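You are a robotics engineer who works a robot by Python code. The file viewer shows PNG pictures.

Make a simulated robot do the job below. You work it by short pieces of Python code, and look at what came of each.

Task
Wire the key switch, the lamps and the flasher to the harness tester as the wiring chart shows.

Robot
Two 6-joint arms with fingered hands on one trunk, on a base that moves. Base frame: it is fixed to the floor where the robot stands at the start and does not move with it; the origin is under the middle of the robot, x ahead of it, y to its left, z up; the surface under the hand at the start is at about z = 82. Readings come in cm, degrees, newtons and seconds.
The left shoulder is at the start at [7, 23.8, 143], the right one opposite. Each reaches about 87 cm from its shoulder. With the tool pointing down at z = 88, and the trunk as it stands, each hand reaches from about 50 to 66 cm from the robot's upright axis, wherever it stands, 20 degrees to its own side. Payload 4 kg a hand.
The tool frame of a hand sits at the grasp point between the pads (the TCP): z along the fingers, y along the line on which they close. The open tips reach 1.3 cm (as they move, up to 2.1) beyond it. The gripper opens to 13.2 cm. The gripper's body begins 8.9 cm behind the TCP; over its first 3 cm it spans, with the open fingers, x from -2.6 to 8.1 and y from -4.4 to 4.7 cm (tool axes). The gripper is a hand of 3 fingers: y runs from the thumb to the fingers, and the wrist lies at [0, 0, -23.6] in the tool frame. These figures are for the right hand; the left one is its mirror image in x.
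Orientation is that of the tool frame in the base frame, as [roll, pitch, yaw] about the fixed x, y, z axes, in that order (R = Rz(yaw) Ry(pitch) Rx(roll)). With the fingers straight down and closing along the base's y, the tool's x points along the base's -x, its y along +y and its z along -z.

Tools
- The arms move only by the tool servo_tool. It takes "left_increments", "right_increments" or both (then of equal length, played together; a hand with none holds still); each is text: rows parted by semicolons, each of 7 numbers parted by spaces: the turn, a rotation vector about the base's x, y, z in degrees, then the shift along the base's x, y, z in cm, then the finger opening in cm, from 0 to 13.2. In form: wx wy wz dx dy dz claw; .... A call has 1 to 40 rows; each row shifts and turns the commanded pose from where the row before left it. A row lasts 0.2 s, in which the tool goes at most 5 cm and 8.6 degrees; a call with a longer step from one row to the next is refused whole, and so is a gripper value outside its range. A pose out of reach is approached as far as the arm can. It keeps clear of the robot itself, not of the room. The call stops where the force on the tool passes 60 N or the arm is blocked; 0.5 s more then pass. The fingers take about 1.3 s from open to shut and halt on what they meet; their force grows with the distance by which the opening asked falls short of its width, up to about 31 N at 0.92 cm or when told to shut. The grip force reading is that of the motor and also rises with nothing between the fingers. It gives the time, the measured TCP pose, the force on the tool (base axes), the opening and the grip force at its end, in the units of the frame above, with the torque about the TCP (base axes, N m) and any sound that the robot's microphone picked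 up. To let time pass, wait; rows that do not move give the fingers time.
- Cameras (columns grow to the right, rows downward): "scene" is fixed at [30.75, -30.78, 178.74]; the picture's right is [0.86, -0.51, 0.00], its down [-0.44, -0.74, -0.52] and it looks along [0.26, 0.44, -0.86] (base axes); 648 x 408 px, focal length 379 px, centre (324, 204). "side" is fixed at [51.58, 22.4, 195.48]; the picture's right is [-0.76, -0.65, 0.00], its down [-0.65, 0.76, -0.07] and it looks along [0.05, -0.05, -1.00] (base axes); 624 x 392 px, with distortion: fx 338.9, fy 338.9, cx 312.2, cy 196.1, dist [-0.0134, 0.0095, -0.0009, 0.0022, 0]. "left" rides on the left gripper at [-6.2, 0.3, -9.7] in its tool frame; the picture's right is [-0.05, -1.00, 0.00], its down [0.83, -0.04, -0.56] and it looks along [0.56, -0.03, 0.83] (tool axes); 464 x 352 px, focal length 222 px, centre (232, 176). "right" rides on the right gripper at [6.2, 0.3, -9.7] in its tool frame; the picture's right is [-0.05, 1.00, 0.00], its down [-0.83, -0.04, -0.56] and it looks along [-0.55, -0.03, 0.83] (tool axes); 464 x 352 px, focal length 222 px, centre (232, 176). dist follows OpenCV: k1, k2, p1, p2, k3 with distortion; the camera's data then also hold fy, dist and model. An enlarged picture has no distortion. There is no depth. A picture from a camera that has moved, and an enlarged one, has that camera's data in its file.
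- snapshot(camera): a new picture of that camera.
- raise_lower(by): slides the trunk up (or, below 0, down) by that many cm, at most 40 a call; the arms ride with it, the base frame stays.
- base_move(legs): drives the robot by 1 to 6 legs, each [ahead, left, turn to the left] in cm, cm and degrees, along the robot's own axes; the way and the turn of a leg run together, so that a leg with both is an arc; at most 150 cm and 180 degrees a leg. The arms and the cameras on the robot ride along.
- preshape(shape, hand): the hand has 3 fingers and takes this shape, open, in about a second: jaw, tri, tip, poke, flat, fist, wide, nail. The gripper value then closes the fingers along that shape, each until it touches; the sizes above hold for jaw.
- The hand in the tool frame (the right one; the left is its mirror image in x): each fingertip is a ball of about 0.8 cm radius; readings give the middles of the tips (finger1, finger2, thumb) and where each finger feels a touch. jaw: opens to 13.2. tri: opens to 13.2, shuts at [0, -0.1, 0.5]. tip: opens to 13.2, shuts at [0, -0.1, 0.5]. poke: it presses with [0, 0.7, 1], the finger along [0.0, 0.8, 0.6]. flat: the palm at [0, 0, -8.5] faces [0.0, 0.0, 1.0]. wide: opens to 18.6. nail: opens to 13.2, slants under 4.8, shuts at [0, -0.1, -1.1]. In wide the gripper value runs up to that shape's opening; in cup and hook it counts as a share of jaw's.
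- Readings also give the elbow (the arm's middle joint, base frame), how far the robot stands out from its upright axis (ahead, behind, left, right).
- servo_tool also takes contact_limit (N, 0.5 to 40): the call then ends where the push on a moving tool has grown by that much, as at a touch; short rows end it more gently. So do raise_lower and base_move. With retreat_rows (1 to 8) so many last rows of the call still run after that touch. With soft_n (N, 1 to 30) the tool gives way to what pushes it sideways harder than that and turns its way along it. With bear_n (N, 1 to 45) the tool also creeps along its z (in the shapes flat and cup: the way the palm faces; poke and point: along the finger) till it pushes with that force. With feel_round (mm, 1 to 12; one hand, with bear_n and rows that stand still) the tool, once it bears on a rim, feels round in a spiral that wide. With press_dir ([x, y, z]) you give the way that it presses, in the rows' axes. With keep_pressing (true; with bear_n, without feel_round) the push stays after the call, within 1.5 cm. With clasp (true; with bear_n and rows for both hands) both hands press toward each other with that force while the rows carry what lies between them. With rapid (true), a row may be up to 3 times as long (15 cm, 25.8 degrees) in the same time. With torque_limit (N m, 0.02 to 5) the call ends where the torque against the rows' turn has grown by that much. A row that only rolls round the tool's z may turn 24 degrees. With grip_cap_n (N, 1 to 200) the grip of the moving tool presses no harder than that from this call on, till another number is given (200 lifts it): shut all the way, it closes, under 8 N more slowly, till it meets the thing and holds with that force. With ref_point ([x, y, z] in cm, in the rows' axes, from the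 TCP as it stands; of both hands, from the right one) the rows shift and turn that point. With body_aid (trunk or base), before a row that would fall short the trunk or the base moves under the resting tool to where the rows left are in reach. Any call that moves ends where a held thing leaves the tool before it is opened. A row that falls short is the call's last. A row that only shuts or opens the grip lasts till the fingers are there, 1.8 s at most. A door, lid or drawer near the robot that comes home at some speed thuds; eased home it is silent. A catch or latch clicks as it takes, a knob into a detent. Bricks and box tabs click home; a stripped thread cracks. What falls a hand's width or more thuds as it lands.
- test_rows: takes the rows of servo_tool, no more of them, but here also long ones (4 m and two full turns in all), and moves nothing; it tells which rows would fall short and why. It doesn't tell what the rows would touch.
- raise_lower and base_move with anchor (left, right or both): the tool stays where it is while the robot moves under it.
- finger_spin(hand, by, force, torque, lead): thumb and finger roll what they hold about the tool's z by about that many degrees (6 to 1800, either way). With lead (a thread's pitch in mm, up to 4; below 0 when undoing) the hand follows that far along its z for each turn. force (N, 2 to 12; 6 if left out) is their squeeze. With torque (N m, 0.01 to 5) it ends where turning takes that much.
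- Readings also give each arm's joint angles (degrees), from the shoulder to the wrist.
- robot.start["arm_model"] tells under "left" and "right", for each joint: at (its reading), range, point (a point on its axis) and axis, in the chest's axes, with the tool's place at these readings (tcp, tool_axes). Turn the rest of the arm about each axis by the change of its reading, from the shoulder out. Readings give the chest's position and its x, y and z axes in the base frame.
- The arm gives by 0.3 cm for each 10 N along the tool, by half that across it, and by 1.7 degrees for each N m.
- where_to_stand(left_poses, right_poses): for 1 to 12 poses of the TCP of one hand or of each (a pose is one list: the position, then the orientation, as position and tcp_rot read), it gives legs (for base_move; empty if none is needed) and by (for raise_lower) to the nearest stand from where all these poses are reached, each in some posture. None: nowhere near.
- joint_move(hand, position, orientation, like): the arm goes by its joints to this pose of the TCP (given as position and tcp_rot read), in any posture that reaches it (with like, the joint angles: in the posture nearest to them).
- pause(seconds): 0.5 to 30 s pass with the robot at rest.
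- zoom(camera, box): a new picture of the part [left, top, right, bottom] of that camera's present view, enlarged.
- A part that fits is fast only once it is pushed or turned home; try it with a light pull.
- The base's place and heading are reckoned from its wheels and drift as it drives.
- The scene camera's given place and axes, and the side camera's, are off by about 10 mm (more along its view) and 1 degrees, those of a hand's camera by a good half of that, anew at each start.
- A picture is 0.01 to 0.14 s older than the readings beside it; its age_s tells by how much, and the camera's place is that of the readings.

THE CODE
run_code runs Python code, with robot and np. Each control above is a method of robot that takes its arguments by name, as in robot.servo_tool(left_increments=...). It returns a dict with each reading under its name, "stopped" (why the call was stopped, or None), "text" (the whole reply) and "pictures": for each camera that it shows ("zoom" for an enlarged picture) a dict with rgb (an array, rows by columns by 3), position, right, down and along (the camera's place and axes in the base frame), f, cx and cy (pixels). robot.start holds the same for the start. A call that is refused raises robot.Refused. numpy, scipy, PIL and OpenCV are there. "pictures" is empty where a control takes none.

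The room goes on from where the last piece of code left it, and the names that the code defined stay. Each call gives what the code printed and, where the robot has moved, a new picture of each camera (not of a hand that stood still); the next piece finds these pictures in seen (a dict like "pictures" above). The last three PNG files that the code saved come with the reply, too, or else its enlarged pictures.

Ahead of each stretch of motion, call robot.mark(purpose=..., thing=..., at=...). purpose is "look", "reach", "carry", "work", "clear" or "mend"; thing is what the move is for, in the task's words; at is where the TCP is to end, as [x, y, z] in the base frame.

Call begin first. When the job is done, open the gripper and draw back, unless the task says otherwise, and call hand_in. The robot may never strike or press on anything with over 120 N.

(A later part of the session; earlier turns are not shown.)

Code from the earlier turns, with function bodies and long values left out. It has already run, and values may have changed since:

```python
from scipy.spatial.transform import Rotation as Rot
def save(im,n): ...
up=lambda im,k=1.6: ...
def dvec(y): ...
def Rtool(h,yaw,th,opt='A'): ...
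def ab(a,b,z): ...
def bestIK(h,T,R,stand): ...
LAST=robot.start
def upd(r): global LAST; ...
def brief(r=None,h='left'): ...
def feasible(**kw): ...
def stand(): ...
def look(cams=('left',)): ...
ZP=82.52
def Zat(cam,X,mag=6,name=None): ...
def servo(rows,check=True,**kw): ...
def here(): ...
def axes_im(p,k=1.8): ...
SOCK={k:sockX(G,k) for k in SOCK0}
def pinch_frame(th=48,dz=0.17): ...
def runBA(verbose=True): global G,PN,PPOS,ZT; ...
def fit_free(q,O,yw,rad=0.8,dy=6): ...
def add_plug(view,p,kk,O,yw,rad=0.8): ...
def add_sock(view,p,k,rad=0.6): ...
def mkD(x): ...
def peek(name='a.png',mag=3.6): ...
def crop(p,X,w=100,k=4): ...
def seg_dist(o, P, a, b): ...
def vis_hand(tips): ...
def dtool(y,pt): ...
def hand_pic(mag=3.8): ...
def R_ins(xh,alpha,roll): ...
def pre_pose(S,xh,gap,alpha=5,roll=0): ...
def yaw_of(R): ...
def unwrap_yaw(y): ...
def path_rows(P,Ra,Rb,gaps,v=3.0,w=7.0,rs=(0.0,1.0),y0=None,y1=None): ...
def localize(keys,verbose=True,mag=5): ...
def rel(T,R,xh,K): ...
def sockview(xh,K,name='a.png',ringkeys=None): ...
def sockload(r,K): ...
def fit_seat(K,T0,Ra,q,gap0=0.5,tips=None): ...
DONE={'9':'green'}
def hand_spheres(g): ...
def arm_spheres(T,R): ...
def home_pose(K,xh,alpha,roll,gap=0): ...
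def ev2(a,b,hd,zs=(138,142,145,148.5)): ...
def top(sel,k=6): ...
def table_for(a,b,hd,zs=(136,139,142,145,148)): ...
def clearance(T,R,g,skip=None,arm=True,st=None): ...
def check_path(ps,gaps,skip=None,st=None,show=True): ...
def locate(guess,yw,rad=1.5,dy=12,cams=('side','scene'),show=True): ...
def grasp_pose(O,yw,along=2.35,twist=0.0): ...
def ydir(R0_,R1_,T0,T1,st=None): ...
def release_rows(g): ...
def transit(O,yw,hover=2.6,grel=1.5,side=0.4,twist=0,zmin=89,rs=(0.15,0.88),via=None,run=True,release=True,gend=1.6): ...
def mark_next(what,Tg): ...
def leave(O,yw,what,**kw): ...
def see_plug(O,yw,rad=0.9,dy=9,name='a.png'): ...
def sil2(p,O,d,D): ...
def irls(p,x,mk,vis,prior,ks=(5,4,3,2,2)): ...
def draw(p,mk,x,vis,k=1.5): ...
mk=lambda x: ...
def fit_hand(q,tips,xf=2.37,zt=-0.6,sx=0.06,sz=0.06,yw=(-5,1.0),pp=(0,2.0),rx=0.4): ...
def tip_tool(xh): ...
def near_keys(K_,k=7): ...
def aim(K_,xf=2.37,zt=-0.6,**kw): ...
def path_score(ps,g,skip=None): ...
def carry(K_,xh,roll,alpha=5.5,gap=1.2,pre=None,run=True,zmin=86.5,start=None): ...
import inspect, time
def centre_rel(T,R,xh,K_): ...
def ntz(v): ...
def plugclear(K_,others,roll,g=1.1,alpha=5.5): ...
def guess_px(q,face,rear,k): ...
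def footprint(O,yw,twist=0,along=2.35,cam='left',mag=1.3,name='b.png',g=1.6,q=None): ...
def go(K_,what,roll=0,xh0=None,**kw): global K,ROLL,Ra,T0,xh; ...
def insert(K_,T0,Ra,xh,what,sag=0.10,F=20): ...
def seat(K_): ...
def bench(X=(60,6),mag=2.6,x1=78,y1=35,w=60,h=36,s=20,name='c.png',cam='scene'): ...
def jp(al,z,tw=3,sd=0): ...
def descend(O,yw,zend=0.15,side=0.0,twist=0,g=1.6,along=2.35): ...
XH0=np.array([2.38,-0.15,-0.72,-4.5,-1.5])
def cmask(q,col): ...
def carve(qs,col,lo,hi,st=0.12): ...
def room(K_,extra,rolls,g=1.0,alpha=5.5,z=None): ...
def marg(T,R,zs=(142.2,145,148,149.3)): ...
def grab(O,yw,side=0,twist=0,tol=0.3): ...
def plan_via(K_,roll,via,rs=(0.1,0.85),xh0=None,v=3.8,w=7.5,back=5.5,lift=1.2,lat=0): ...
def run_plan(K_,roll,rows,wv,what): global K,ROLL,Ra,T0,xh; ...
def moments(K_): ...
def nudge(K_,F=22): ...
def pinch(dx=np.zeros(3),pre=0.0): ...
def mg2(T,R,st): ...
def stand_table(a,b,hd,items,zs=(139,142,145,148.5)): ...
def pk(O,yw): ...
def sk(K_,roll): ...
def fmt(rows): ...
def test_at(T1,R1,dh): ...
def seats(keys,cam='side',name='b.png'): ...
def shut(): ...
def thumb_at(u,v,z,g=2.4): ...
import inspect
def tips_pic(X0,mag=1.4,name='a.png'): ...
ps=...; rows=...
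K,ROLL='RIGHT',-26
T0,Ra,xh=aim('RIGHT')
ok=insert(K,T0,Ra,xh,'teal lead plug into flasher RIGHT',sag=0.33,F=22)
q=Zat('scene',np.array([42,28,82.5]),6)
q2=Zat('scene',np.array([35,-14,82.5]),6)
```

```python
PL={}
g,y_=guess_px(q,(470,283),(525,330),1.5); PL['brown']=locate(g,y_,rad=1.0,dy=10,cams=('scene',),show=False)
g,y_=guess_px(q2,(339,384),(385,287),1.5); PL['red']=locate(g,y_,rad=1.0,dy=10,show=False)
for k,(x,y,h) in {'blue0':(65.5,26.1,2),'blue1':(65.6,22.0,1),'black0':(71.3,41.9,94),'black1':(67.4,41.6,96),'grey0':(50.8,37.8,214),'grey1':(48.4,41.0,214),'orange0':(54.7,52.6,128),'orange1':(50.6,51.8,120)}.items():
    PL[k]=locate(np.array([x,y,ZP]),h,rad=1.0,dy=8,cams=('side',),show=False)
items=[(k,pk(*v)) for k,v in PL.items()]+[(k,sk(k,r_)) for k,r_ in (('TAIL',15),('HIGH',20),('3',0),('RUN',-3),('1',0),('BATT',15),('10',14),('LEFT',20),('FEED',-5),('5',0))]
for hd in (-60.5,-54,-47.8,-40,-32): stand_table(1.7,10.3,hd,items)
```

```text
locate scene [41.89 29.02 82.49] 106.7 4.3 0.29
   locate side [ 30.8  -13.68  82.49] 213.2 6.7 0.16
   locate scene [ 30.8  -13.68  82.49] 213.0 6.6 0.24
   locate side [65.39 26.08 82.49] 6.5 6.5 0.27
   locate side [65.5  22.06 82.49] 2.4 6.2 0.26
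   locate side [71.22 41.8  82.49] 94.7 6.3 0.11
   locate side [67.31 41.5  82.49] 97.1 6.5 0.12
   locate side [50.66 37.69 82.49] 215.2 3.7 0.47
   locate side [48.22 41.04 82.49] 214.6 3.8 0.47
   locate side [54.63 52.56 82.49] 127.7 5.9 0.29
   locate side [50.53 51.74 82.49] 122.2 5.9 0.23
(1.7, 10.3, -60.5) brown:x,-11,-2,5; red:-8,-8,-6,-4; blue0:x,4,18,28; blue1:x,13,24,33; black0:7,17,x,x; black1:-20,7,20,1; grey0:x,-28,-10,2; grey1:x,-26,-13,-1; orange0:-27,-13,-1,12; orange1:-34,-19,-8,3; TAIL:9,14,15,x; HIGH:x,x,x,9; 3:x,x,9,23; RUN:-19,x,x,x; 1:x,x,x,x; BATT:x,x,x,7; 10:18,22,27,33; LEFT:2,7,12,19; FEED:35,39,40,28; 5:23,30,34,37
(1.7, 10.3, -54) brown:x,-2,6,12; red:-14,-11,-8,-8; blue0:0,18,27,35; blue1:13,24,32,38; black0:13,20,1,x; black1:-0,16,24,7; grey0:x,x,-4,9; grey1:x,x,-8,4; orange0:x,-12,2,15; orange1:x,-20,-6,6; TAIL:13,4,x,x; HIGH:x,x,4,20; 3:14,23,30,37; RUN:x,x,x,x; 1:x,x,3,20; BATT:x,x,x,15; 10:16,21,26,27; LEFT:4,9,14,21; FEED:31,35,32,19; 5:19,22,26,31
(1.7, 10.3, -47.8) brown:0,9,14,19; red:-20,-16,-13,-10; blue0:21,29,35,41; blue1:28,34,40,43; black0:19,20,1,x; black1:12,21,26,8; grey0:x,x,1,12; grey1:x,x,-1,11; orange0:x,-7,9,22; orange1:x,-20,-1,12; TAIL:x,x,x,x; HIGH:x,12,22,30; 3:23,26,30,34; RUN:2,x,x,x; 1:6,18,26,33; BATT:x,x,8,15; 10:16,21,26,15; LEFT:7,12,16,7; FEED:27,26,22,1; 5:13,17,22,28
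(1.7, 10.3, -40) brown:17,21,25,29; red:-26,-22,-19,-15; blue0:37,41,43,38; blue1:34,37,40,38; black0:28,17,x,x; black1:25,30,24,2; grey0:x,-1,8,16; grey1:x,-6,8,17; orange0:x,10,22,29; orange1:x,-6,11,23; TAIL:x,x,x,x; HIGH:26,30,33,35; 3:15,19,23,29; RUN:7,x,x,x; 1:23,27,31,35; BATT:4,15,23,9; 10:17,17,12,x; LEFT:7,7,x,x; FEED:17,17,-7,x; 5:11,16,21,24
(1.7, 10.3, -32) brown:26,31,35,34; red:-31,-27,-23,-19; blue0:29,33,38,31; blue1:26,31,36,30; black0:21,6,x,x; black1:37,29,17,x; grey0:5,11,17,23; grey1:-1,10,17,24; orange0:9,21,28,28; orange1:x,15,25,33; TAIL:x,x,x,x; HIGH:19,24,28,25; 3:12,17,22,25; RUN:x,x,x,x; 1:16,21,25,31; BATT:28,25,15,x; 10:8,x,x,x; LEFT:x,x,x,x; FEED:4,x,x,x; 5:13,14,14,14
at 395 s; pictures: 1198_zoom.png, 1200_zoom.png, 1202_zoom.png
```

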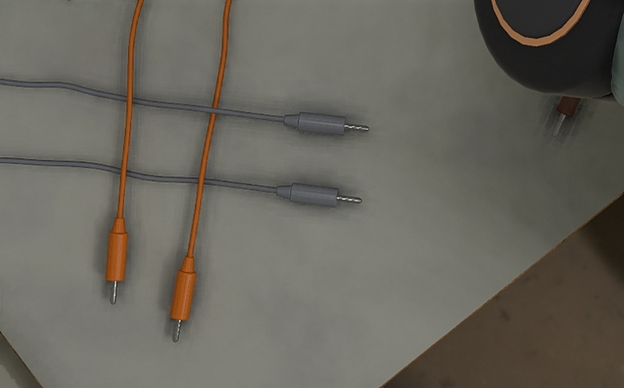

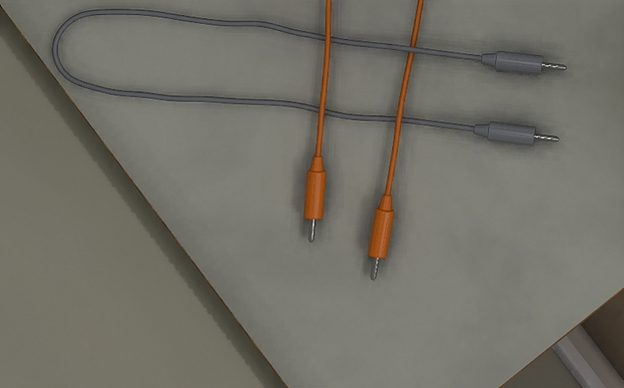

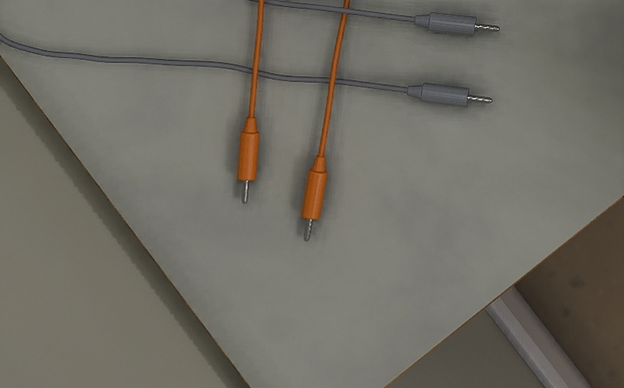

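```python
print(LAST['text'][:1500] if 'text' in LAST else '')
for hd in (-47.8,-42):
  for z in (139,142,145):
    o=[]
    for r_ in (-10,-3,5):
        for T,R in sk('RUN',r_):
            s=bestIK('left',T,R,[*ab(1.7,10.3,0)[:2],z,hd]); o.append(None if s is None else s[0].round(0).tolist())
    print(hd,z,o[2:4])
T,R=grasp_pose(*PL['red'])
for hd in (-47.8,-60.5,-70,-80):
    s=bestIK('left',T,R,[*ab(1.7,10.3,0)[:2],148.5,hd]); print(hd,None if s is None else (s[0].round(0),s[2]))
for b in (18,25):
    for hd in (-60,-50,-42): stand_table(1.7,b,hd,items)
```

```text
clock: 395.4
left_position: [68.94, -7.98, 88.91]
left_tcp_rot: [154.4, -6.8, -11.9]
left_force: [-17.0, 3.8, -1.5]
left_mean force: [-12.8, 2.91, -3.03]
left_torque: [-0.01, -0.01, 0.05]
left_finger_gap: 0.0
left_gripper_force: 28.1
left_shape: nail
left_fingertips: [[-1.2, 0.67, -1.15], [1.22, 0.93, -1.04], [0.05, -1.13, -1.07]]
left_touch: [[-0.95, 0.14, -0.59], [1.07, 0.47, -0.53], [0.36, -0.61, -0.63]]
left_joint angles: [2.6, 36.3, 0.0, 62.3, 61.8, -53.2, -70.8]
left_elbow: [46.65, 21.38, 122.8]
right_position: [0.19, -47.98, 104.56]
right_tcp_rot: [179.9, 0.0, 119.3]
right_force: [-0.5, 0.0, -0.1]
right_mean force: [0.16, -0.09, 0.34]
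right_torque: [-0.01, -0.04, 0.0]
right_finger_gap: 13.2
right_gripper_force: 0.1
right_shape: jaw
right_fingertips: [[1.2, 7.41, 0.48], [-1.26, 7.44, 0.54], [-0.03, -7.49, 0.36]]
right_joint angles: [15.9, 13.9, 0.0, 96.2, 14.4, -112.0, -88.4]
right_elbow: [-14.46, -21.54, 119.33]
left joints allow a turn about the tool's z of: [100.0, -240.0]
trunk travel left (down, up): [-93.0, 1.0]
robot x, y, heading: [3.55, 9.76, -60.5]
stands out: [52.6, 25.3, 58.5, 40.1]
chest position: [3.54, 9.86, 148.45]
chest axes: [[0.4907, -0.8713, 0.0], [0.8713, 0.4907, 0.0018], [-0.0015, -0.0009, 1.0]]
heard: snap
-47.8 139 [[-2.0, 65.0, 0.0, 30.0, 84.0, -63.0, -117.0], [-54.0, 82.0, 0.0, 57.0, 130.0, -39.0, -113.0]]
-47.8 142 [None, [-34.0, 70.0, 0.0, 50.0, 105.0, -48.0, -110.0]]
-47.8 145 [None, [-20.0, 62.0, 0.0, 41.0, 94.0, -52.0, -114.0]]
-42 139 [[15.0, 59.0, 0.0, 29.0, 66.0, -67.0, -117.0], [-26.0, 72.0, 0.0, 57.0, 94.0, -54.0, -102.0]]
-42 142 [None, [-15.0, 64.0, 0.0, 50.0, 85.0, -57.0, -106.0]]
-42 145 [None, [-6.0, 58.0, 0.0, 41.0, 78.0, -58.0, -112.0]]
-47.8 (array([ -4., -22.,   0.,  72., -24., -70., 178.]), -6.290284770272194)
-60.5 (array([ -10.,  -13.,    0.,   82.,  -14.,  -73., -174.]), -2.3402289717582505)
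-70 (array([ -15.,   -6.,    0.,   88.,   -6.,  -74., -167.]), 5.419470968569215)
-80 (array([ -21.,    2.,    0.,   94.,    2.,  -72., -157.]), 15.399616975395816)
(1.7, 18, -60) brown:-1,5,10,15; red:-12,-10,-7,-5; blue0:-3,19,28,36; blue1:14,25,33,40; black0:-3,16,24,11; black1:x,6,19,29; grey0:x,x,-5,-6; grey1:x,-27,-10,-7; orange0:x,-23,-8,5; orange1:x,-26,-12,-1; TAIL:x,x,x,x; HIGH:x,x,x,19; 3:19,27,33,39; RUN:x,x,6,x; 1:x,x,3,21; BATT:x,x,x,2; 10:14,20,25,22; LEFT:4,10,15,11; FEED:31,33,28,12; 5:17,20,24,29
(1.7, 18, -50) brown:16,19,22,26; red:-20,-17,-15,-12; blue0:30,36,42,47; blue1:38,40,43,44; black0:18,25,27,10; black1:11,21,29,29; grey0:x,-1,-5,-3; grey1:x,-15,-6,-3; orange0:x,x,3,15; orange1:x,x,-4,9; TAIL:x,x,x,x; HIGH:13,23,30,36; 3:16,20,24,29; RUN:x,5,17,x; 1:25,30,33,37; BATT:x,x,4,19; 10:17,21,15,x; LEFT:11,7,x,x; FEED:21,20,4,x; 5:11,16,21,27
(1.7, 18, -42) brown:21,27,31,30; red:-26,-23,-20,-16; blue0:32,35,39,40; blue1:28,32,36,36; black0:31,34,23,-0; black1:27,33,38,26; grey0:-5,-7,-1,6; grey1:x,-5,-4,5; orange0:x,5,18,28; orange1:x,-8,10,20; TAIL:x,x,x,x; HIGH:18,22,25,30; 3:11,16,21,27; RUN:11,20,15,x; 1:18,21,26,31; BATT:4,16,24,30; 10:12,3,x,x; LEFT:x,x,x,x; FEED:10,x,x,x; 5:12,17,17,17
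(1.7, 25, -60) brown:16,18,21,24; red:-13,-11,-9,-7; blue0:22,31,37,44; blue1:31,37,43,47; black0:0,17,25,27; black1:x,12,23,32; grey0:x,-7,5,-4; grey1:x,-15,-2,-4; orange0:x,x,-8,5; orange1:x,-28,-10,1; TAIL:x,x,x,x; HIGH:x,6,20,30; 3:20,23,26,31; RUN:x,x,0,19; 1:7,20,28,35; BATT:x,x,x,6; 10:16,21,16,x; LEFT:10,0,x,x; FEED:26,21,5,x; 5:12,17,21,27
(1.7, 25, -50) brown:20,26,27,25; red:-20,-18,-16,x; blue0:33,36,39,41; blue1:29,32,36,37; black0:24,30,36,24; black1:20,28,34,38; grey0:5,-0,-7,-7; grey1:x,4,-5,-8; orange0:x,x,7,18; orange1:x,x,3,13; TAIL:x,x,x,x; HIGH:18,20,24,28; 3:11,16,21,27; RUN:x,6,18,24; 1:19,22,26,31; BATT:x,x,14,25; 10:14,x,x,x; LEFT:x,x,x,x; FEED:4,x,x,x; 5:13,18,20,19
(1.7, 25, -42) brown:21,20,19,19; red:-25,-22,x,x; blue0:25,30,34,32; blue1:23,28,30,28; black0:38,41,32,17; black1:36,41,44,33; grey0:-7,-8,-2,3; grey1:-3,-6,-5,2; orange0:x,15,24,31; orange1:x,8,18,25; TAIL:x,x,x,x; HIGH:10,15,20,26; 3:12,17,20,20; RUN:17,25,30,18; 1:12,17,22,28; BATT:20,27,33,38; 10:x,x,x,x; LEFT:x,x,x,x; FEED:x,x,x,x; 5:10,10,10,2
at 395 s; pictures: none, as the robot has not moved
```

```python
O,yw=PL['brown']; q=Zat('scene',O,6)
ims=[footprint(O,yw,tw,al,q=q,name=None) for tw,al in ((0,2.35),(12,2.35),(-12,2.35),(15,2.1))]
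save(np.vstack([np.hstack(ims[:2]),np.hstack(ims[2:])]),'b.png')
for tw in (0,12): print(marg(*grasp_pose(O,yw,twist=tw)))
```

```text
[-3, 3, 9, 11]
[-3, 3, 9, 11]
at 395 s; pictures: b.png
```

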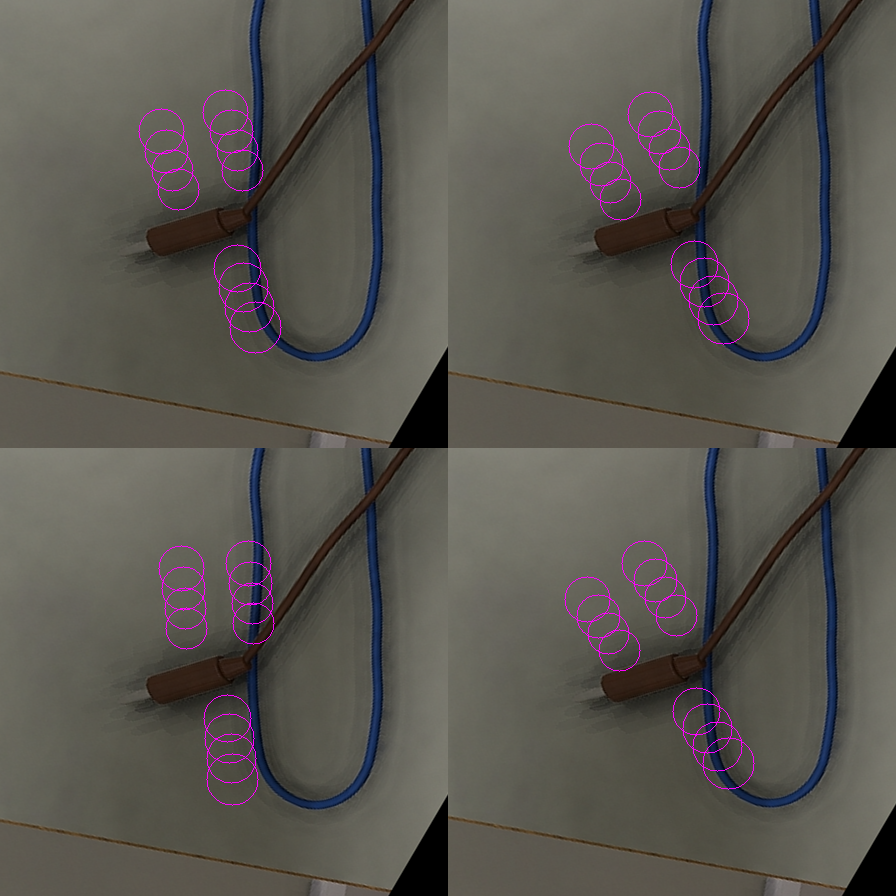

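```python
via=[(56,-1,90.5),(48.5,13,89),(43.8,23.5,86)]
Of=O+0.5*dvec(yw)
rows,Tg=transit(Of,yw,hover=2.2,grel=1.4,side=0,via=via,run=False,rs=(0.12,0.9)); print(feasible(left_increments=fmt(rows)))
def qs_of(rows):
    T,R=here()
    for r_ in rows:
        T=T+np.array(r_[3:6]); R=Rot.from_rotvec(np.radians(r_[:3])).as_matrix()@R; s=bestIK('left',T,R,stand()); print(T.round(1),None if s is None else s[0].round(0))
qs_of(rows)
```

```text
path 22 rows {'panel': 0.9, 'chart': 1.2, 'wall': 12.7, 'table': 2.2, 'lamp': 0.5, 'plugs': 3.2, 'ik': 5.0, 'jump': 16}
(True, 'every row is in reach\nleft fingertips at the last pose, as now bent (base frame): [[43.3, 26.2, 85.2], [42.8, 28.6, 85.2], [41.3, 26.9, 85.2]]')
[68.6 -7.8 88.8] [  3.  36.   0.  61.  62. -53. -71.]
[68.3 -7.8 88.8] [  2.  36.   0.  62.  62. -53. -71.]
[68.3 -7.8 88.8] [  2.  36.   0.  62.  62. -53. -71.]
[67.6 -7.6 88.9] [  1.  36.   0.  65.  61. -53. -69.]
[65.8 -7.3 89.6] [ -4.  37.   0.  72.  60. -53. -64.]
[62.7 -6.6 90.6] [-11.  38.   0.  82.  57. -52. -56.]
[59.8 -5.  90.6] [-18.  38.   0.  91.  49. -50. -40.]
[57.5 -3.2 90.6] [-23.  38.   0.  97.  40. -50. -25.]
[55.8 -1.6 90.5] [-27.  37.   0. 102.  33. -51. -13.]
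[54.5 -0.1 90.5] [-30.  36.   0. 105.  28. -53.  -2.]
[53.4  1.5 90.4] [-32.  35.   0. 107.  23. -56.   8.]
[52.4  3.1 90.3] [-34.  34.   0. 109.  20. -58.  17.]
[51.6  4.7 90.1] [-36.  34.   0. 110.  18. -60.  25.]
[50.7  6.4 89.9] [-37.  34.   0. 111.  18. -62.  33.]
[49.9  8.1 89.7] [-39.  35.   0. 112.  18. -63.  41.]
[49.2  9.8 89.5] [-41.  36.   0. 113.  18. -63.  49.]
[48.4 11.6 89.2] [-43.  37.   0. 113.  20. -63.  57.]
[47.5 13.4 89. ] [-46.  38.   0. 113.  21. -62.  65.]
[46.7 15.2 88.6] [-49.  40.   0. 113.  23. -60.  73.]
[45.7 17.2 88.1] [-52.  42.   0. 112.  25. -57.  80.]
[44.7 19.5 87.5] [-55.  43.   0. 111.  27. -52.  87.]
[43.5 22.3 86.5] [-59.  44.   0. 108.  29. -46.  93.]
[42.4 25.2 85.2] [-61.  42.   0. 105.  29. -41.  92.]
[41.8 26.9 84.2] [-62.  40.   0. 102.  29. -39.  90.]
[41.6 27.4 83.8] [-62.  39.   0. 101.  29. -38.  89.]
at 395 s; pictures: scene, side
```

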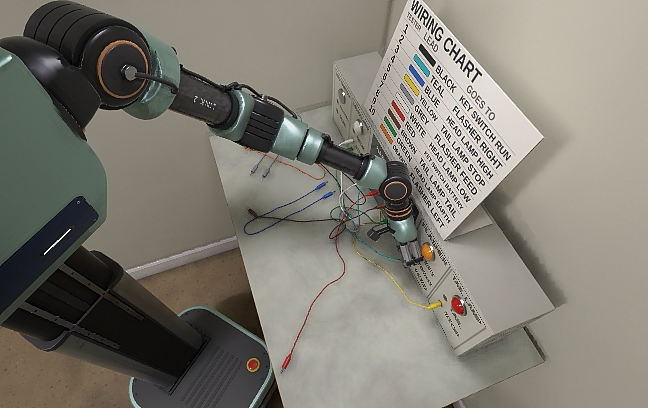

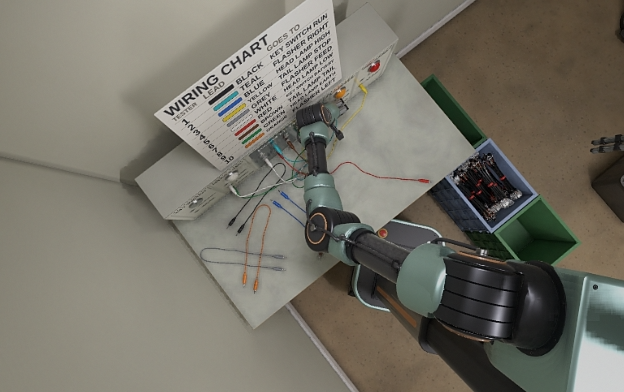

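```python
via=[(56.5,-1,90.3),(49.5,13,88.5),(44.3,23.5,85.7)]
leave(Of,yw,'brown lead plug',hover=2.2,grel=1.4,side=0,via=via,rs=(0.12,0.9))
time.sleep(0.5); O,yw=see_plug(O,yw,rad=0.9,dy=9); footprint(O,yw,0,1.85)
```

```text
path 22 rows {'panel': 0.9, 'chart': 1.2, 'wall': 12.7, 'table': 2.2, 'lamp': 0.5, 'plugs': 3.2, 'ik': 5.0, 'jump': 16}
   path 22 rows {'panel': 0.9, 'chart': 1.2, 'wall': 12.7, 'table': 2.2, 'lamp': 0.5, 'plugs': 3.2, 'ik': 5.0, 'jump': 16}
t 400.7 stop None | pos [42.22, 27.27, 84.29] rot [179.8, -0.6, 106.4] F [0.3, 0.1, 0.0] gap 1.6 grip 0.0 q [-62.6, 40.1, 0.0, 102.9, 28.3, -38.7, 90.9] chest 148.46
   seen [41.88 29.11 82.49] 107.6 4.6 0.48 in tool [1.79 0.16 1.98] TCP z cam/read 84.45 84.29
at 401 s; pictures: scene, left, side, a.png, b.png
```

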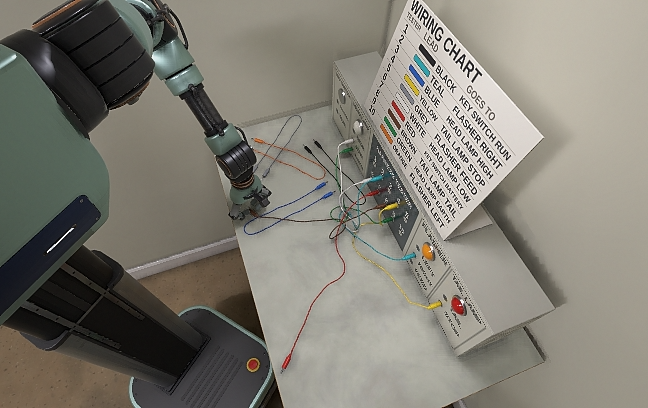

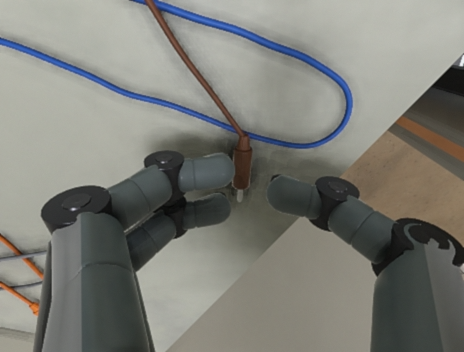

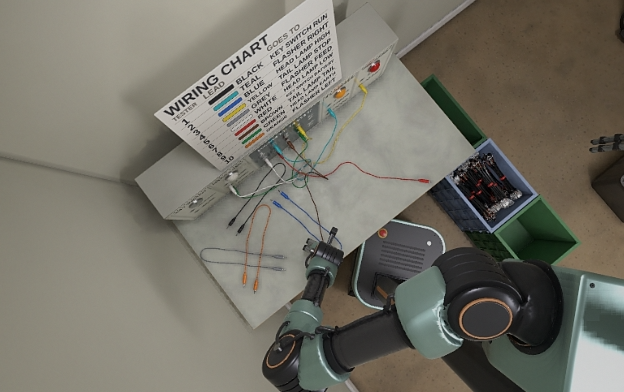

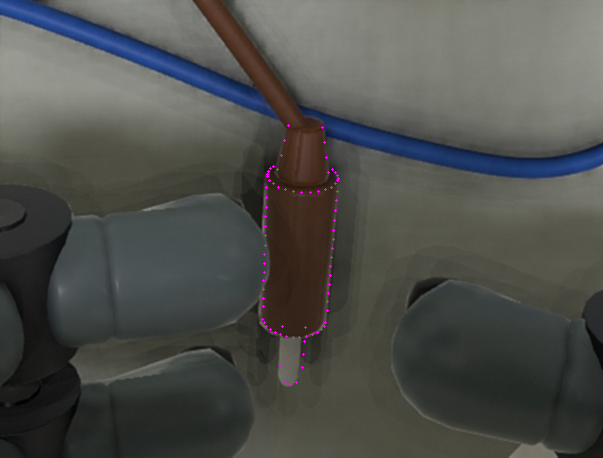

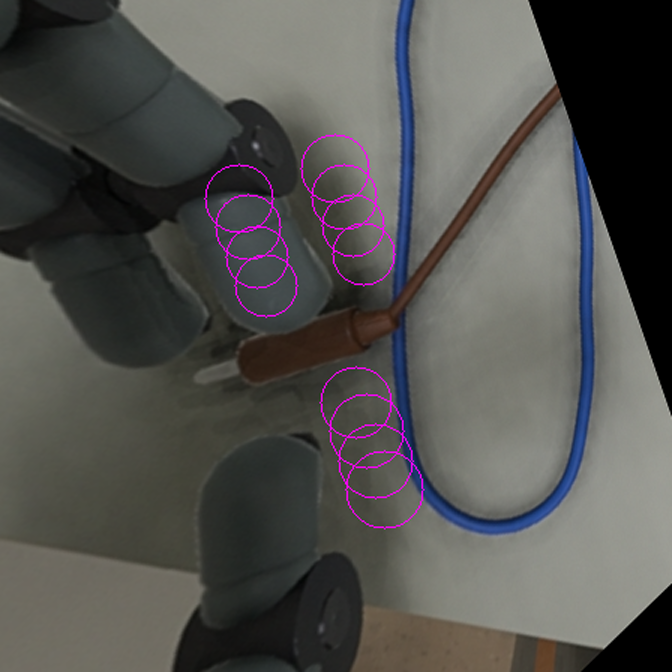

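```python
rows,Tg=descend(O,yw,along=1.85,zend=0.12); r=servo(rows)
T,R=here(); xb=R[:,0]*[1,1,0]
pre=float(np.clip(0.5*(T[2]+LAST['left_position'][2])-81.72,0,0.25))
r=servo([[0,0,0,0,0,-pre,1.6],[0,0,0,0,0,0,1.6],[0,0,0,*(-0.25*xb),1.6],[0,0,0,*(-0.25*xb),1.6],[0,0,0,0,0,0,1.6]],bear_n=2)
O,yw=see_plug(O,yw,rad=0.8,dy=12)
```

```text
t 401.9 stop None | pos [42.53, 27.16, 81.7] rot [180.0, 0.0, 107.4] F [0.0, 0.8, 2.5] gap 1.62 grip 0.0 q [-57.3, 35.4, 0.0, 96.2, 30.4, -37.9, 84.0] chest 148.46
    ['left_touch: [-, [1.21, 1.54, -0.31], [0.03, -1.67, -0.26]]']
t 403.0 stop None | pos [42.58, 26.73, 81.67] rot [180.0, 0.0, 107.4] F [-0.2, 1.2, 3.3] gap 1.57 grip 0.1 q [-56.8, 35.3, 0.0, 96.5, 30.2, -38.6, 84.2] chest 148.45
    ['left_touch: [[-1.2, 1.6, -0.3], [1.04, 1.62, -0.29], [-0.06, -1.69, -0.32]]']
   seen [42.35 28.66 82.49] 102.2 4.9 0.43 in tool [ 2.07  0.24 -0.72] TCP z cam/read 81.77 81.67
at 404 s; pictures: scene, left, side, a.png
```

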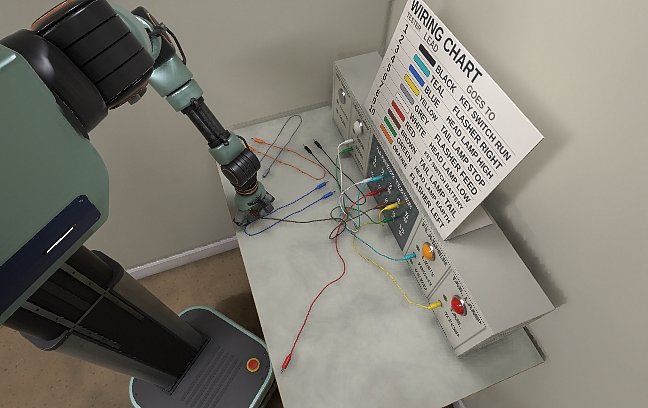

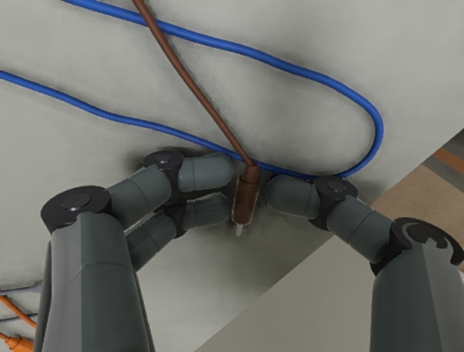

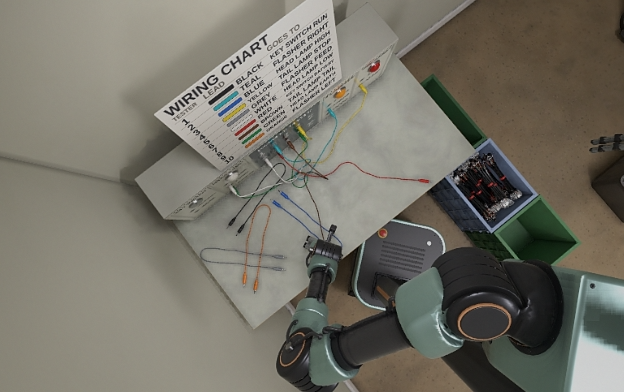

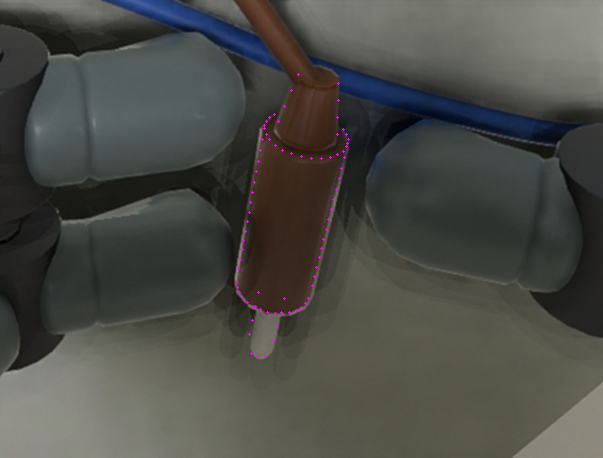

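```python
r=servo([[0,0,0,*(-0.25*xb),1.6],[0,0,0,*(-0.2*xb),1.6],[0,0,0,0,0,0,1.6]],bear_n=2)
O,yw=see_plug(O,yw,rad=0.8,dy=12)
```

```text
t 404.5 stop None | pos [42.81, 26.3, 81.74] rot [180.0, 0.0, 107.4] F [0.1, 0.2, 1.1] gap 1.65 grip 0.1 q [-56.3, 35.3, 0.0, 96.6, 30.2, -39.3, 84.2] chest 148.45
    ['left_touch: [-, -, [-0.08, -1.69, -0.31]]']
   seen [42.4  28.68 82.49] 102.6 5.0 0.64 in tool [ 2.27  0.17 -0.77] TCP z cam/read 81.72 81.74
at 405 s; pictures: scene, left, side, a.png
```

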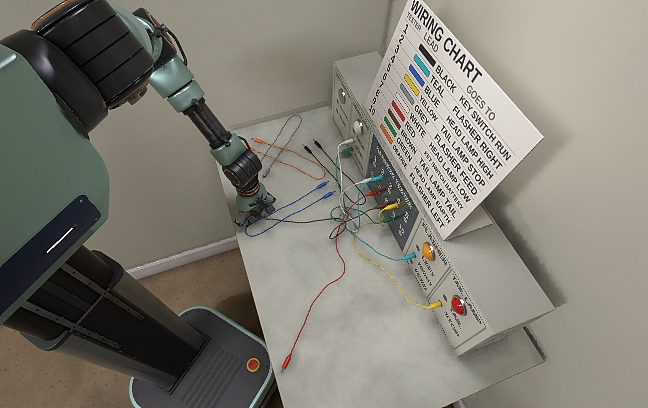

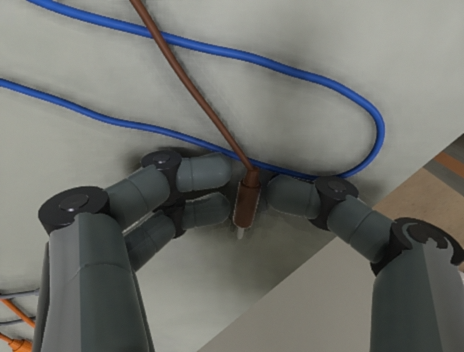

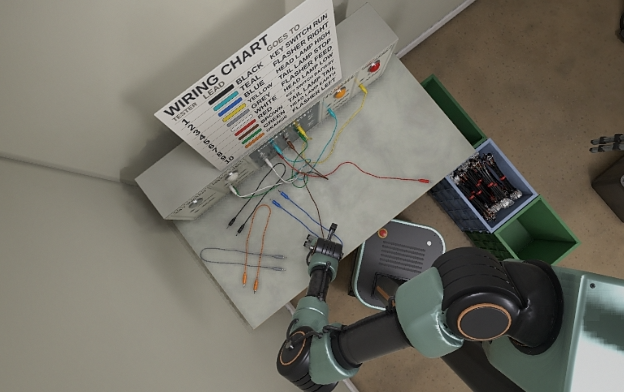

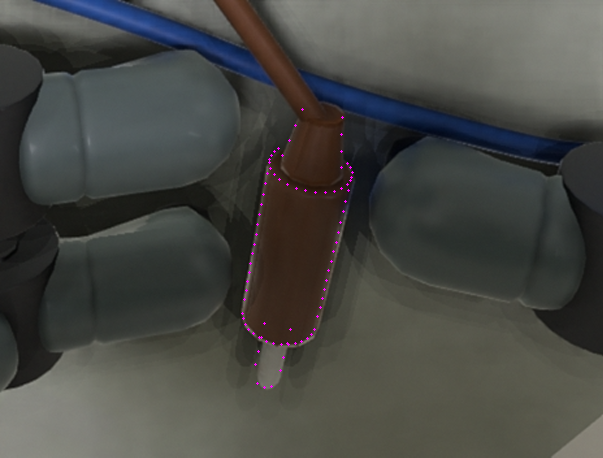

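```python
ok=pinch(); print(ok)
```

```text
t 405.6 stop None | pos [42.84, 26.27, 81.71] rot [180.0, 0.0, 107.4] F [-0.4, 1.8, 2.7] gap 1.66 grip 0.0 q [-56.2, 35.2, 0.0, 96.5, 30.3, -39.4, 84.1] chest 148.45
    ['left_touch: [-, -, [0.06, -1.69, -0.27]]']
t 407.6 stop None | pos [42.94, 26.2, 84.1] rot [179.9, 0.0, 107.4] F [-0.1, 0.3, -0.6] gap 0.12 grip 28.4 q [-60.5, 39.7, 0.0, 102.3, 29.2, -39.7, 90.5] chest 148.45
    ['left_touch: [[-0.82, 0.21, -0.53], [1.0, 0.39, -0.72], [0.17, -0.46, -0.65]]']
   tips [[-1.12, 0.77, -1.17], [1.21, 0.93, -1.09], [0.08, -1.0, -1.17]]
True
at 408 s; pictures: scene, left, side, a.png
```

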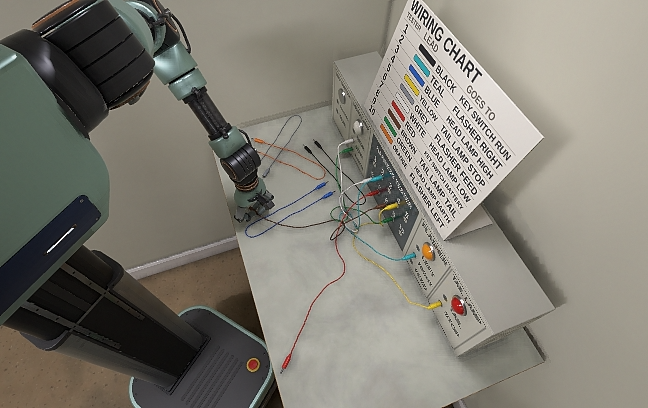

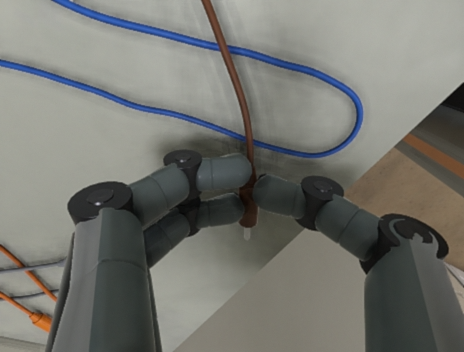

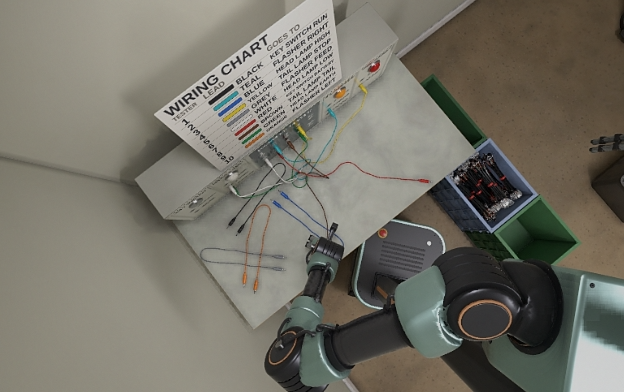

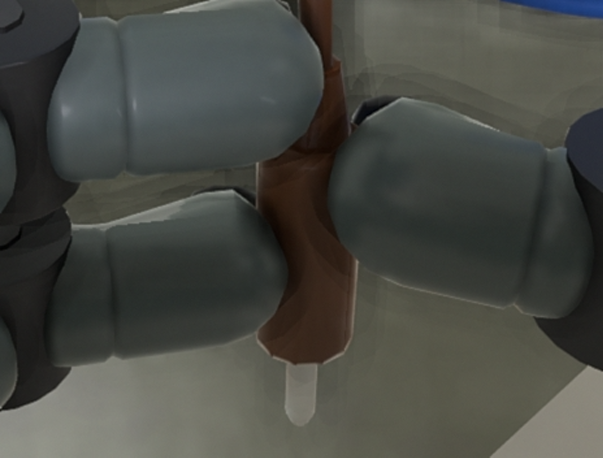

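```python
seats(list(DONE),name='a.png')
look(('scene','side'))
q1=Zat('side',np.array([61,11,84.]),6); q2=Zat('scene',np.array([61,11,84.]),6); save(np.vstack([up(q1['rgb'],1.6)[:,:990],up(q2['rgb'],1.6)[:,:990]]),'b.png')
room('TAIL',[],(0,8,15,22,-15,-22))
for r_ in (0,8,15,22):
    for z in (139,142,144,146):
        print(r_,z,[None if s is None else s[0].round(0).tolist() for s in [bestIK('left',T,R,[stand()[0],stand()[1],z,stand()[3]]) for T,R in sk('TAIL',r_)]])
```

```text
TAIL [] roll 0 {'panel': 0.54, 'chart': 1.16, 'table': 11.08, 'lamp': -0.2, 'plugs': 3.23} [26, 31, 29]
TAIL [] roll 8 {'panel': 0.55, 'chart': 1.2, 'table': 10.91, 'lamp': 0.15, 'plugs': 3.08} [23, 28, 18]
TAIL [] roll 15 {'panel': 0.54, 'chart': 1.19, 'table': 10.57, 'lamp': 0.48, 'plugs': 2.94} [23, 16, -4]
TAIL [] roll 22 {'panel': 0.54, 'chart': 1.14, 'table': 10.15, 'lamp': 0.78, 'plugs': 2.79} [10, None, None]
TAIL [] roll -15 {'panel': 0.54, 'chart': 1.49, 'table': 10.55, 'lamp': -0.74, 'plugs': 3.04} [35, 40, 39]
TAIL [] roll -22 {'panel': 0.54, 'chart': 1.53, 'table': 10.1, 'lamp': -0.89, 'plugs': 2.87} [41, 46, 41]
0 139 [[30.0, 18.0, 0.0, 68.0, 12.0, -95.0, -51.0], [22.0, 14.0, 0.0, 82.0, 10.0, -100.0, -47.0]]
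0 142 [[30.0, 17.0, 0.0, 63.0, 11.0, -90.0, -52.0], [21.0, 13.0, 0.0, 78.0, 9.0, -95.0, -48.0]]
0 144 [[30.0, 16.0, 0.0, 59.0, 10.0, -86.0, -53.0], [21.0, 13.0, 0.0, 75.0, 8.0, -92.0, -48.0]]
0 146 [[31.0, 16.0, 0.0, 54.0, 10.0, -82.0, -53.0], [21.0, 12.0, 0.0, 71.0, 8.0, -88.0, -48.0]]
8 139 [[35.0, 14.0, 0.0, 60.0, 2.0, -98.0, -53.0], [26.0, 10.0, 0.0, 76.0, -0.0, -104.0, -49.0]]
8 142 [[35.0, 13.0, 0.0, 55.0, 1.0, -92.0, -53.0], [25.0, 10.0, 0.0, 72.0, -1.0, -99.0, -49.0]]
8 144 [[36.0, 13.0, 0.0, 50.0, 1.0, -88.0, -53.0], [25.0, 9.0, 0.0, 68.0, -1.0, -96.0, -49.0]]
8 146 [[37.0, 12.0, 0.0, 45.0, 0.0, -84.0, -52.0], [26.0, 9.0, 0.0, 64.0, -1.0, -92.0, -49.0]]
15 139 [[40.0, 11.0, 0.0, 52.0, -6.0, -99.0, -53.0], [30.0, 7.0, 0.0, 70.0, -8.0, -107.0, -51.0]]
15 142 [[41.0, 11.0, 0.0, 45.0, -7.0, -93.0, -52.0], [30.0, 7.0, 0.0, 65.0, -8.0, -101.0, -50.0]]
15 144 [[42.0, 10.0, 0.0, 39.0, -7.0, -88.0, -52.0], [30.0, 7.0, 0.0, 61.0, -9.0, -98.0, -49.0]]
15 146 [[44.0, 10.0, 0.0, 32.0, -8.0, -83.0, -51.0], [30.0, 6.0, 0.0, 56.0, -9.0, -94.0, -49.0]]
22 139 [[46.0, 9.0, 0.0, 41.0, -14.0, -98.0, -53.0], [34.0, 5.0, 0.0, 62.0, -16.0, -108.0, -52.0]]
22 142 [[48.0, 8.0, 0.0, 31.0, -14.0, -91.0, -51.0], [34.0, 5.0, 0.0, 56.0, -15.0, -102.0, -50.0]]
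22 144 [[54.0, 8.0, 0.0, 16.0, -15.0, -82.0, -49.0], [35.0, 4.0, 0.0, 51.0, -15.0, -98.0, -49.0]]
22 146 [None, [36.0, 4.0, 0.0, 45.0, -15.0, -94.0, -48.0]]
at 408 s; pictures: a.png, b.png
```

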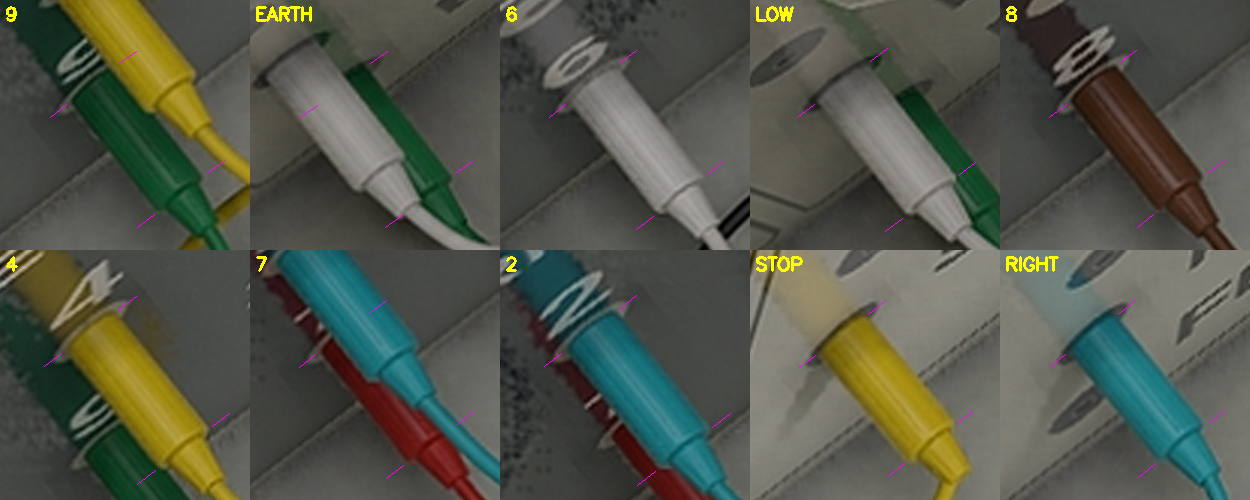

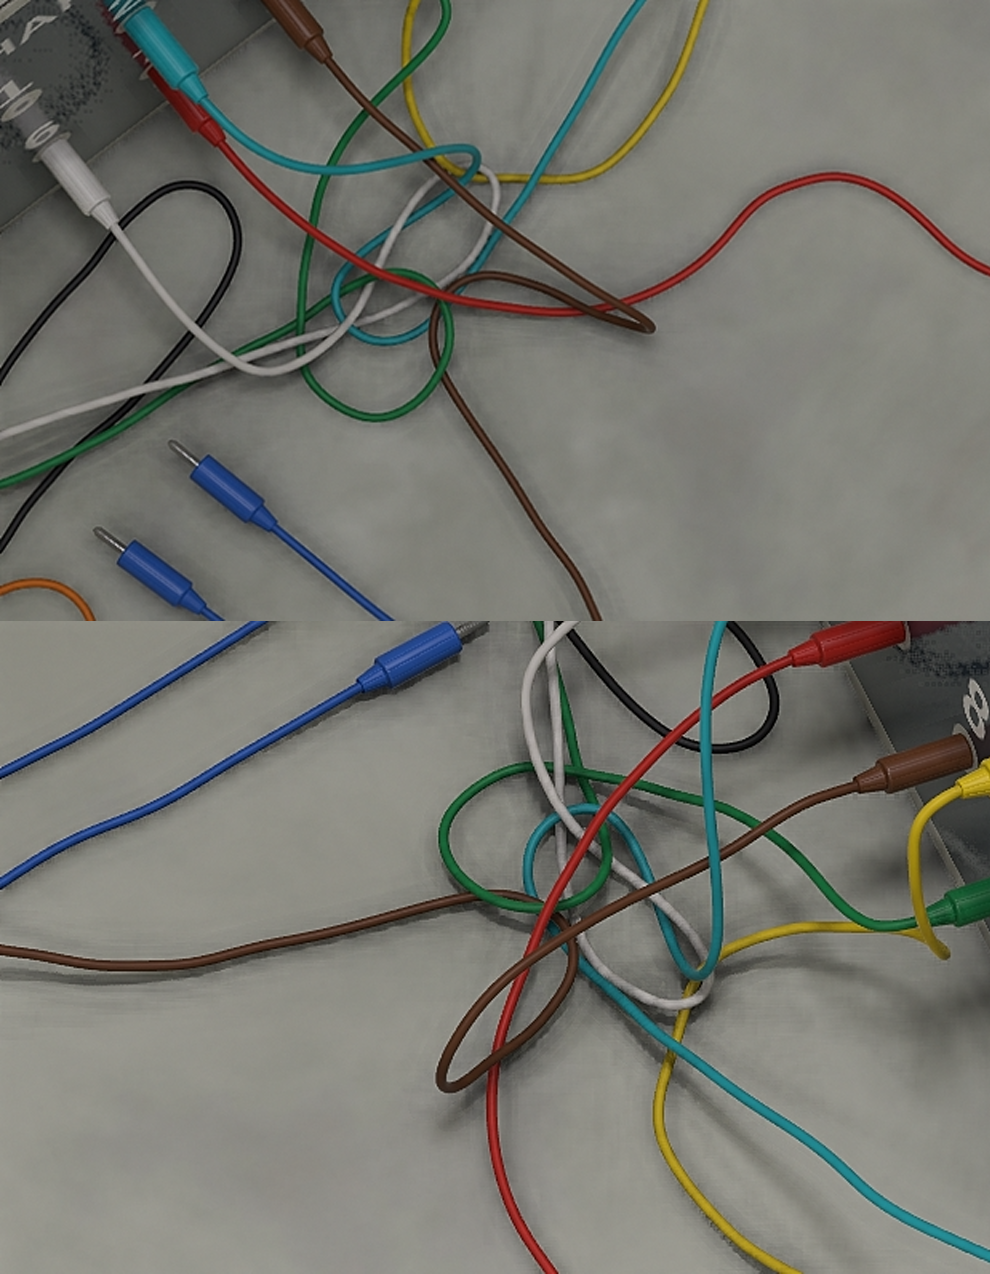

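```python
Tp,Rp=pre_pose(SOCK['TAIL'],XH0,1.2,5.5,15); T,R=here()
M=np.array([55.5,-10.0,96.0]); Rm=Rtool('left',-10,0)
y0,y1=ydir(R,Rp,T,Tp); print(y0,y1,Tp)
rows,ps=path_rows([T,(45.5,22.5,86.8),(49.5,13,89.5),(52.5,1.5,93.2),M],R,Rm,0,v=4.0,w=8.0,rs=(0.03,0.97),y0=y0,y1=y1)
wv=check_path(ps,[0.4]*len(rows)); print(feasible(left_increments=fmt(rows))[0]); qs_of(rows)
```

```text
107.54045652024747 -16.058733086567056 [ 64.12 -19.79  92.38]
   path 19 rows {'panel': 12.7, 'chart': 13.0, 'wall': 12.8, 'table': 2.9, 'lamp': 11.5, 'plugs': 12.5, 'ik': 6.1, 'jump': 10}
True
[43.3 25.6 84.6] [-60.  41.   0. 103.  30. -41.  91.]
[44.5 24.1 85.9] [-60.  45.   0. 105.  31. -43.  91.]
[46.  21.6 87.2] [-58.  48.   0. 108.  33. -46.  86.]
[47.  19.4 87.9] [-55.  49.   0. 109.  35. -49.  79.]
[47.9 17.3 88.4] [-51.  49.   0. 109.  36. -53.  71.]
[48.7 15.3 88.9] [-48.  48.   0. 109.  36. -57.  62.]
[49.4 13.4 89.4] [-44.  47.   0. 109.  37. -61.  54.]
[49.9 11.6 89.9] [-41.  45.   0. 109.  37. -64.  46.]
[50.4  9.9 90.5] [-37.  44.   0. 109.  37. -68.  38.]
[50.9  8.1 91.1] [-34.  42.   0. 109.  36. -71.  29.]
[51.3  6.3 91.7] [-30.  40.   0. 109.  35. -75.  21.]
[51.8  4.5 92.3] [-26.  38.   0. 108.  34. -78.  12.]
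[52.2  2.6 92.9] [-23.  36.   0. 107.  33. -82.   4.]
[52.7  0.6 93.5] [-18.  33.   0. 106.  32. -85.  -5.]
[53.3 -1.6 94. ] [-14.  31.   0. 104.  30. -88. -14.]
[53.9 -4.  94.6] [ -9.  28.   0. 102.  27. -92. -23.]
[54.7 -7.1 95.4] [ -3.  24.   0.  98.  24. -95. -33.]
[55.3 -9.3 95.8] [  1.  21.   0.  95.  22. -96. -38.]
[ 55.5 -10.   96. ] [  3.  21.   0.  94.  21. -97. -38.]
at 408 s; pictures: scene, side
```

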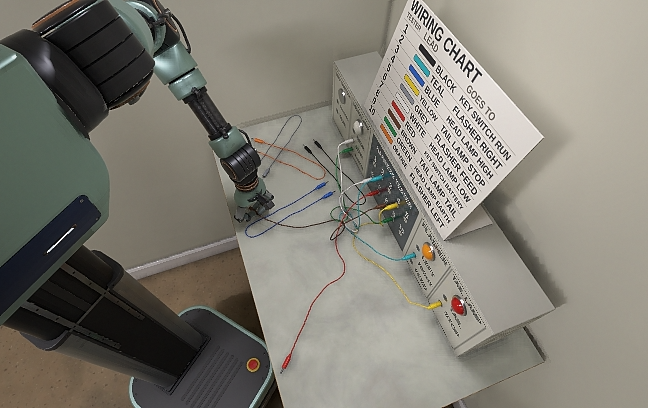

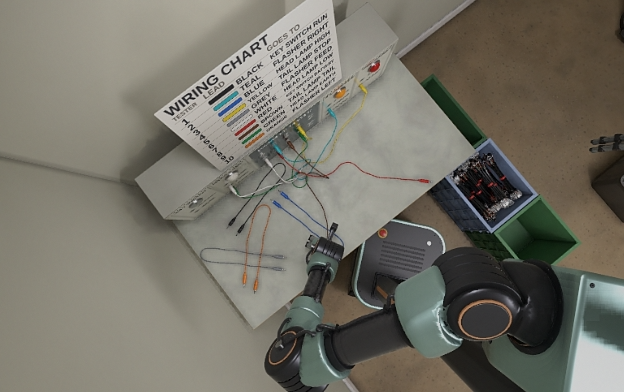

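```python
robot.mark(purpose='carry',thing='brown lead plug to tail lamp TAIL',at=[round(float(v),1) for v in Tp])
r=servo(rows)
r=upd(robot.raise_lower(by=-5.0)); brief(r)
bench((58,2),2.4,x1=76,y1=34,w=58,h=46,s=18,name='c.png',cam='side')
q=Zat('scene',np.array([55,8,85.]),2.5); save(up(q['rgb'],2),'b.png')
rows,ps,wv=plan_via('TAIL',15,[],rs=(0.0,0.8),v=2.8,back=4.5,lift=0.0,lat=1.5); print(feasible(left_increments=fmt(rows))[0]); print(np.array([p[0] for p in ps]).round(1))
```

```text
t 411.9 stop None | pos [55.47, -10.13, 95.84] rot [-179.8, 0.0, -10.3] F [0.0, 0.2, -0.7] gap 0.12 grip 28.3 q [1.9, 20.7, 0.0, 95.3, 20.8, -96.9, -37.8] chest 148.44
    ['left_touch: [[-0.95, 0.22, -0.47], [1.05, 0.39, -0.7], [0.12, -0.53, -0.74]]']
t 413.3 stop None | pos [55.36, -9.87, 90.68] rot [-179.8, 0.0, -10.2] F [1.2, 0.6, 0.0] gap 0.12 grip 28.5 q [1.8, 20.7, 0.0, 95.1, 20.8, -96.5, -37.8] chest 143.67
   path 8 rows {'panel': 3.1, 'chart': 4.2, 'wall': 38.1, 'table': 9.3, 'lamp': 2.4, 'plugs': 2.7, 'ik': 14.0, 'jump': 9}
True
[[ 55.5  -9.9  90.8]
 [ 55.6 -10.4  90.9]
 [ 56.1 -11.8  91.3]
 [ 57.2 -13.9  91.9]
 [ 58.6 -15.9  92.3]
 [ 60.2 -17.8  92.4]
 [ 62.2 -19.2  92.4]
 [ 63.6 -19.7  92.4]
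 [ 64.1 -19.8  92.4]]
at 417 s; pictures: scene, right, left, side, c.png, b.png
```

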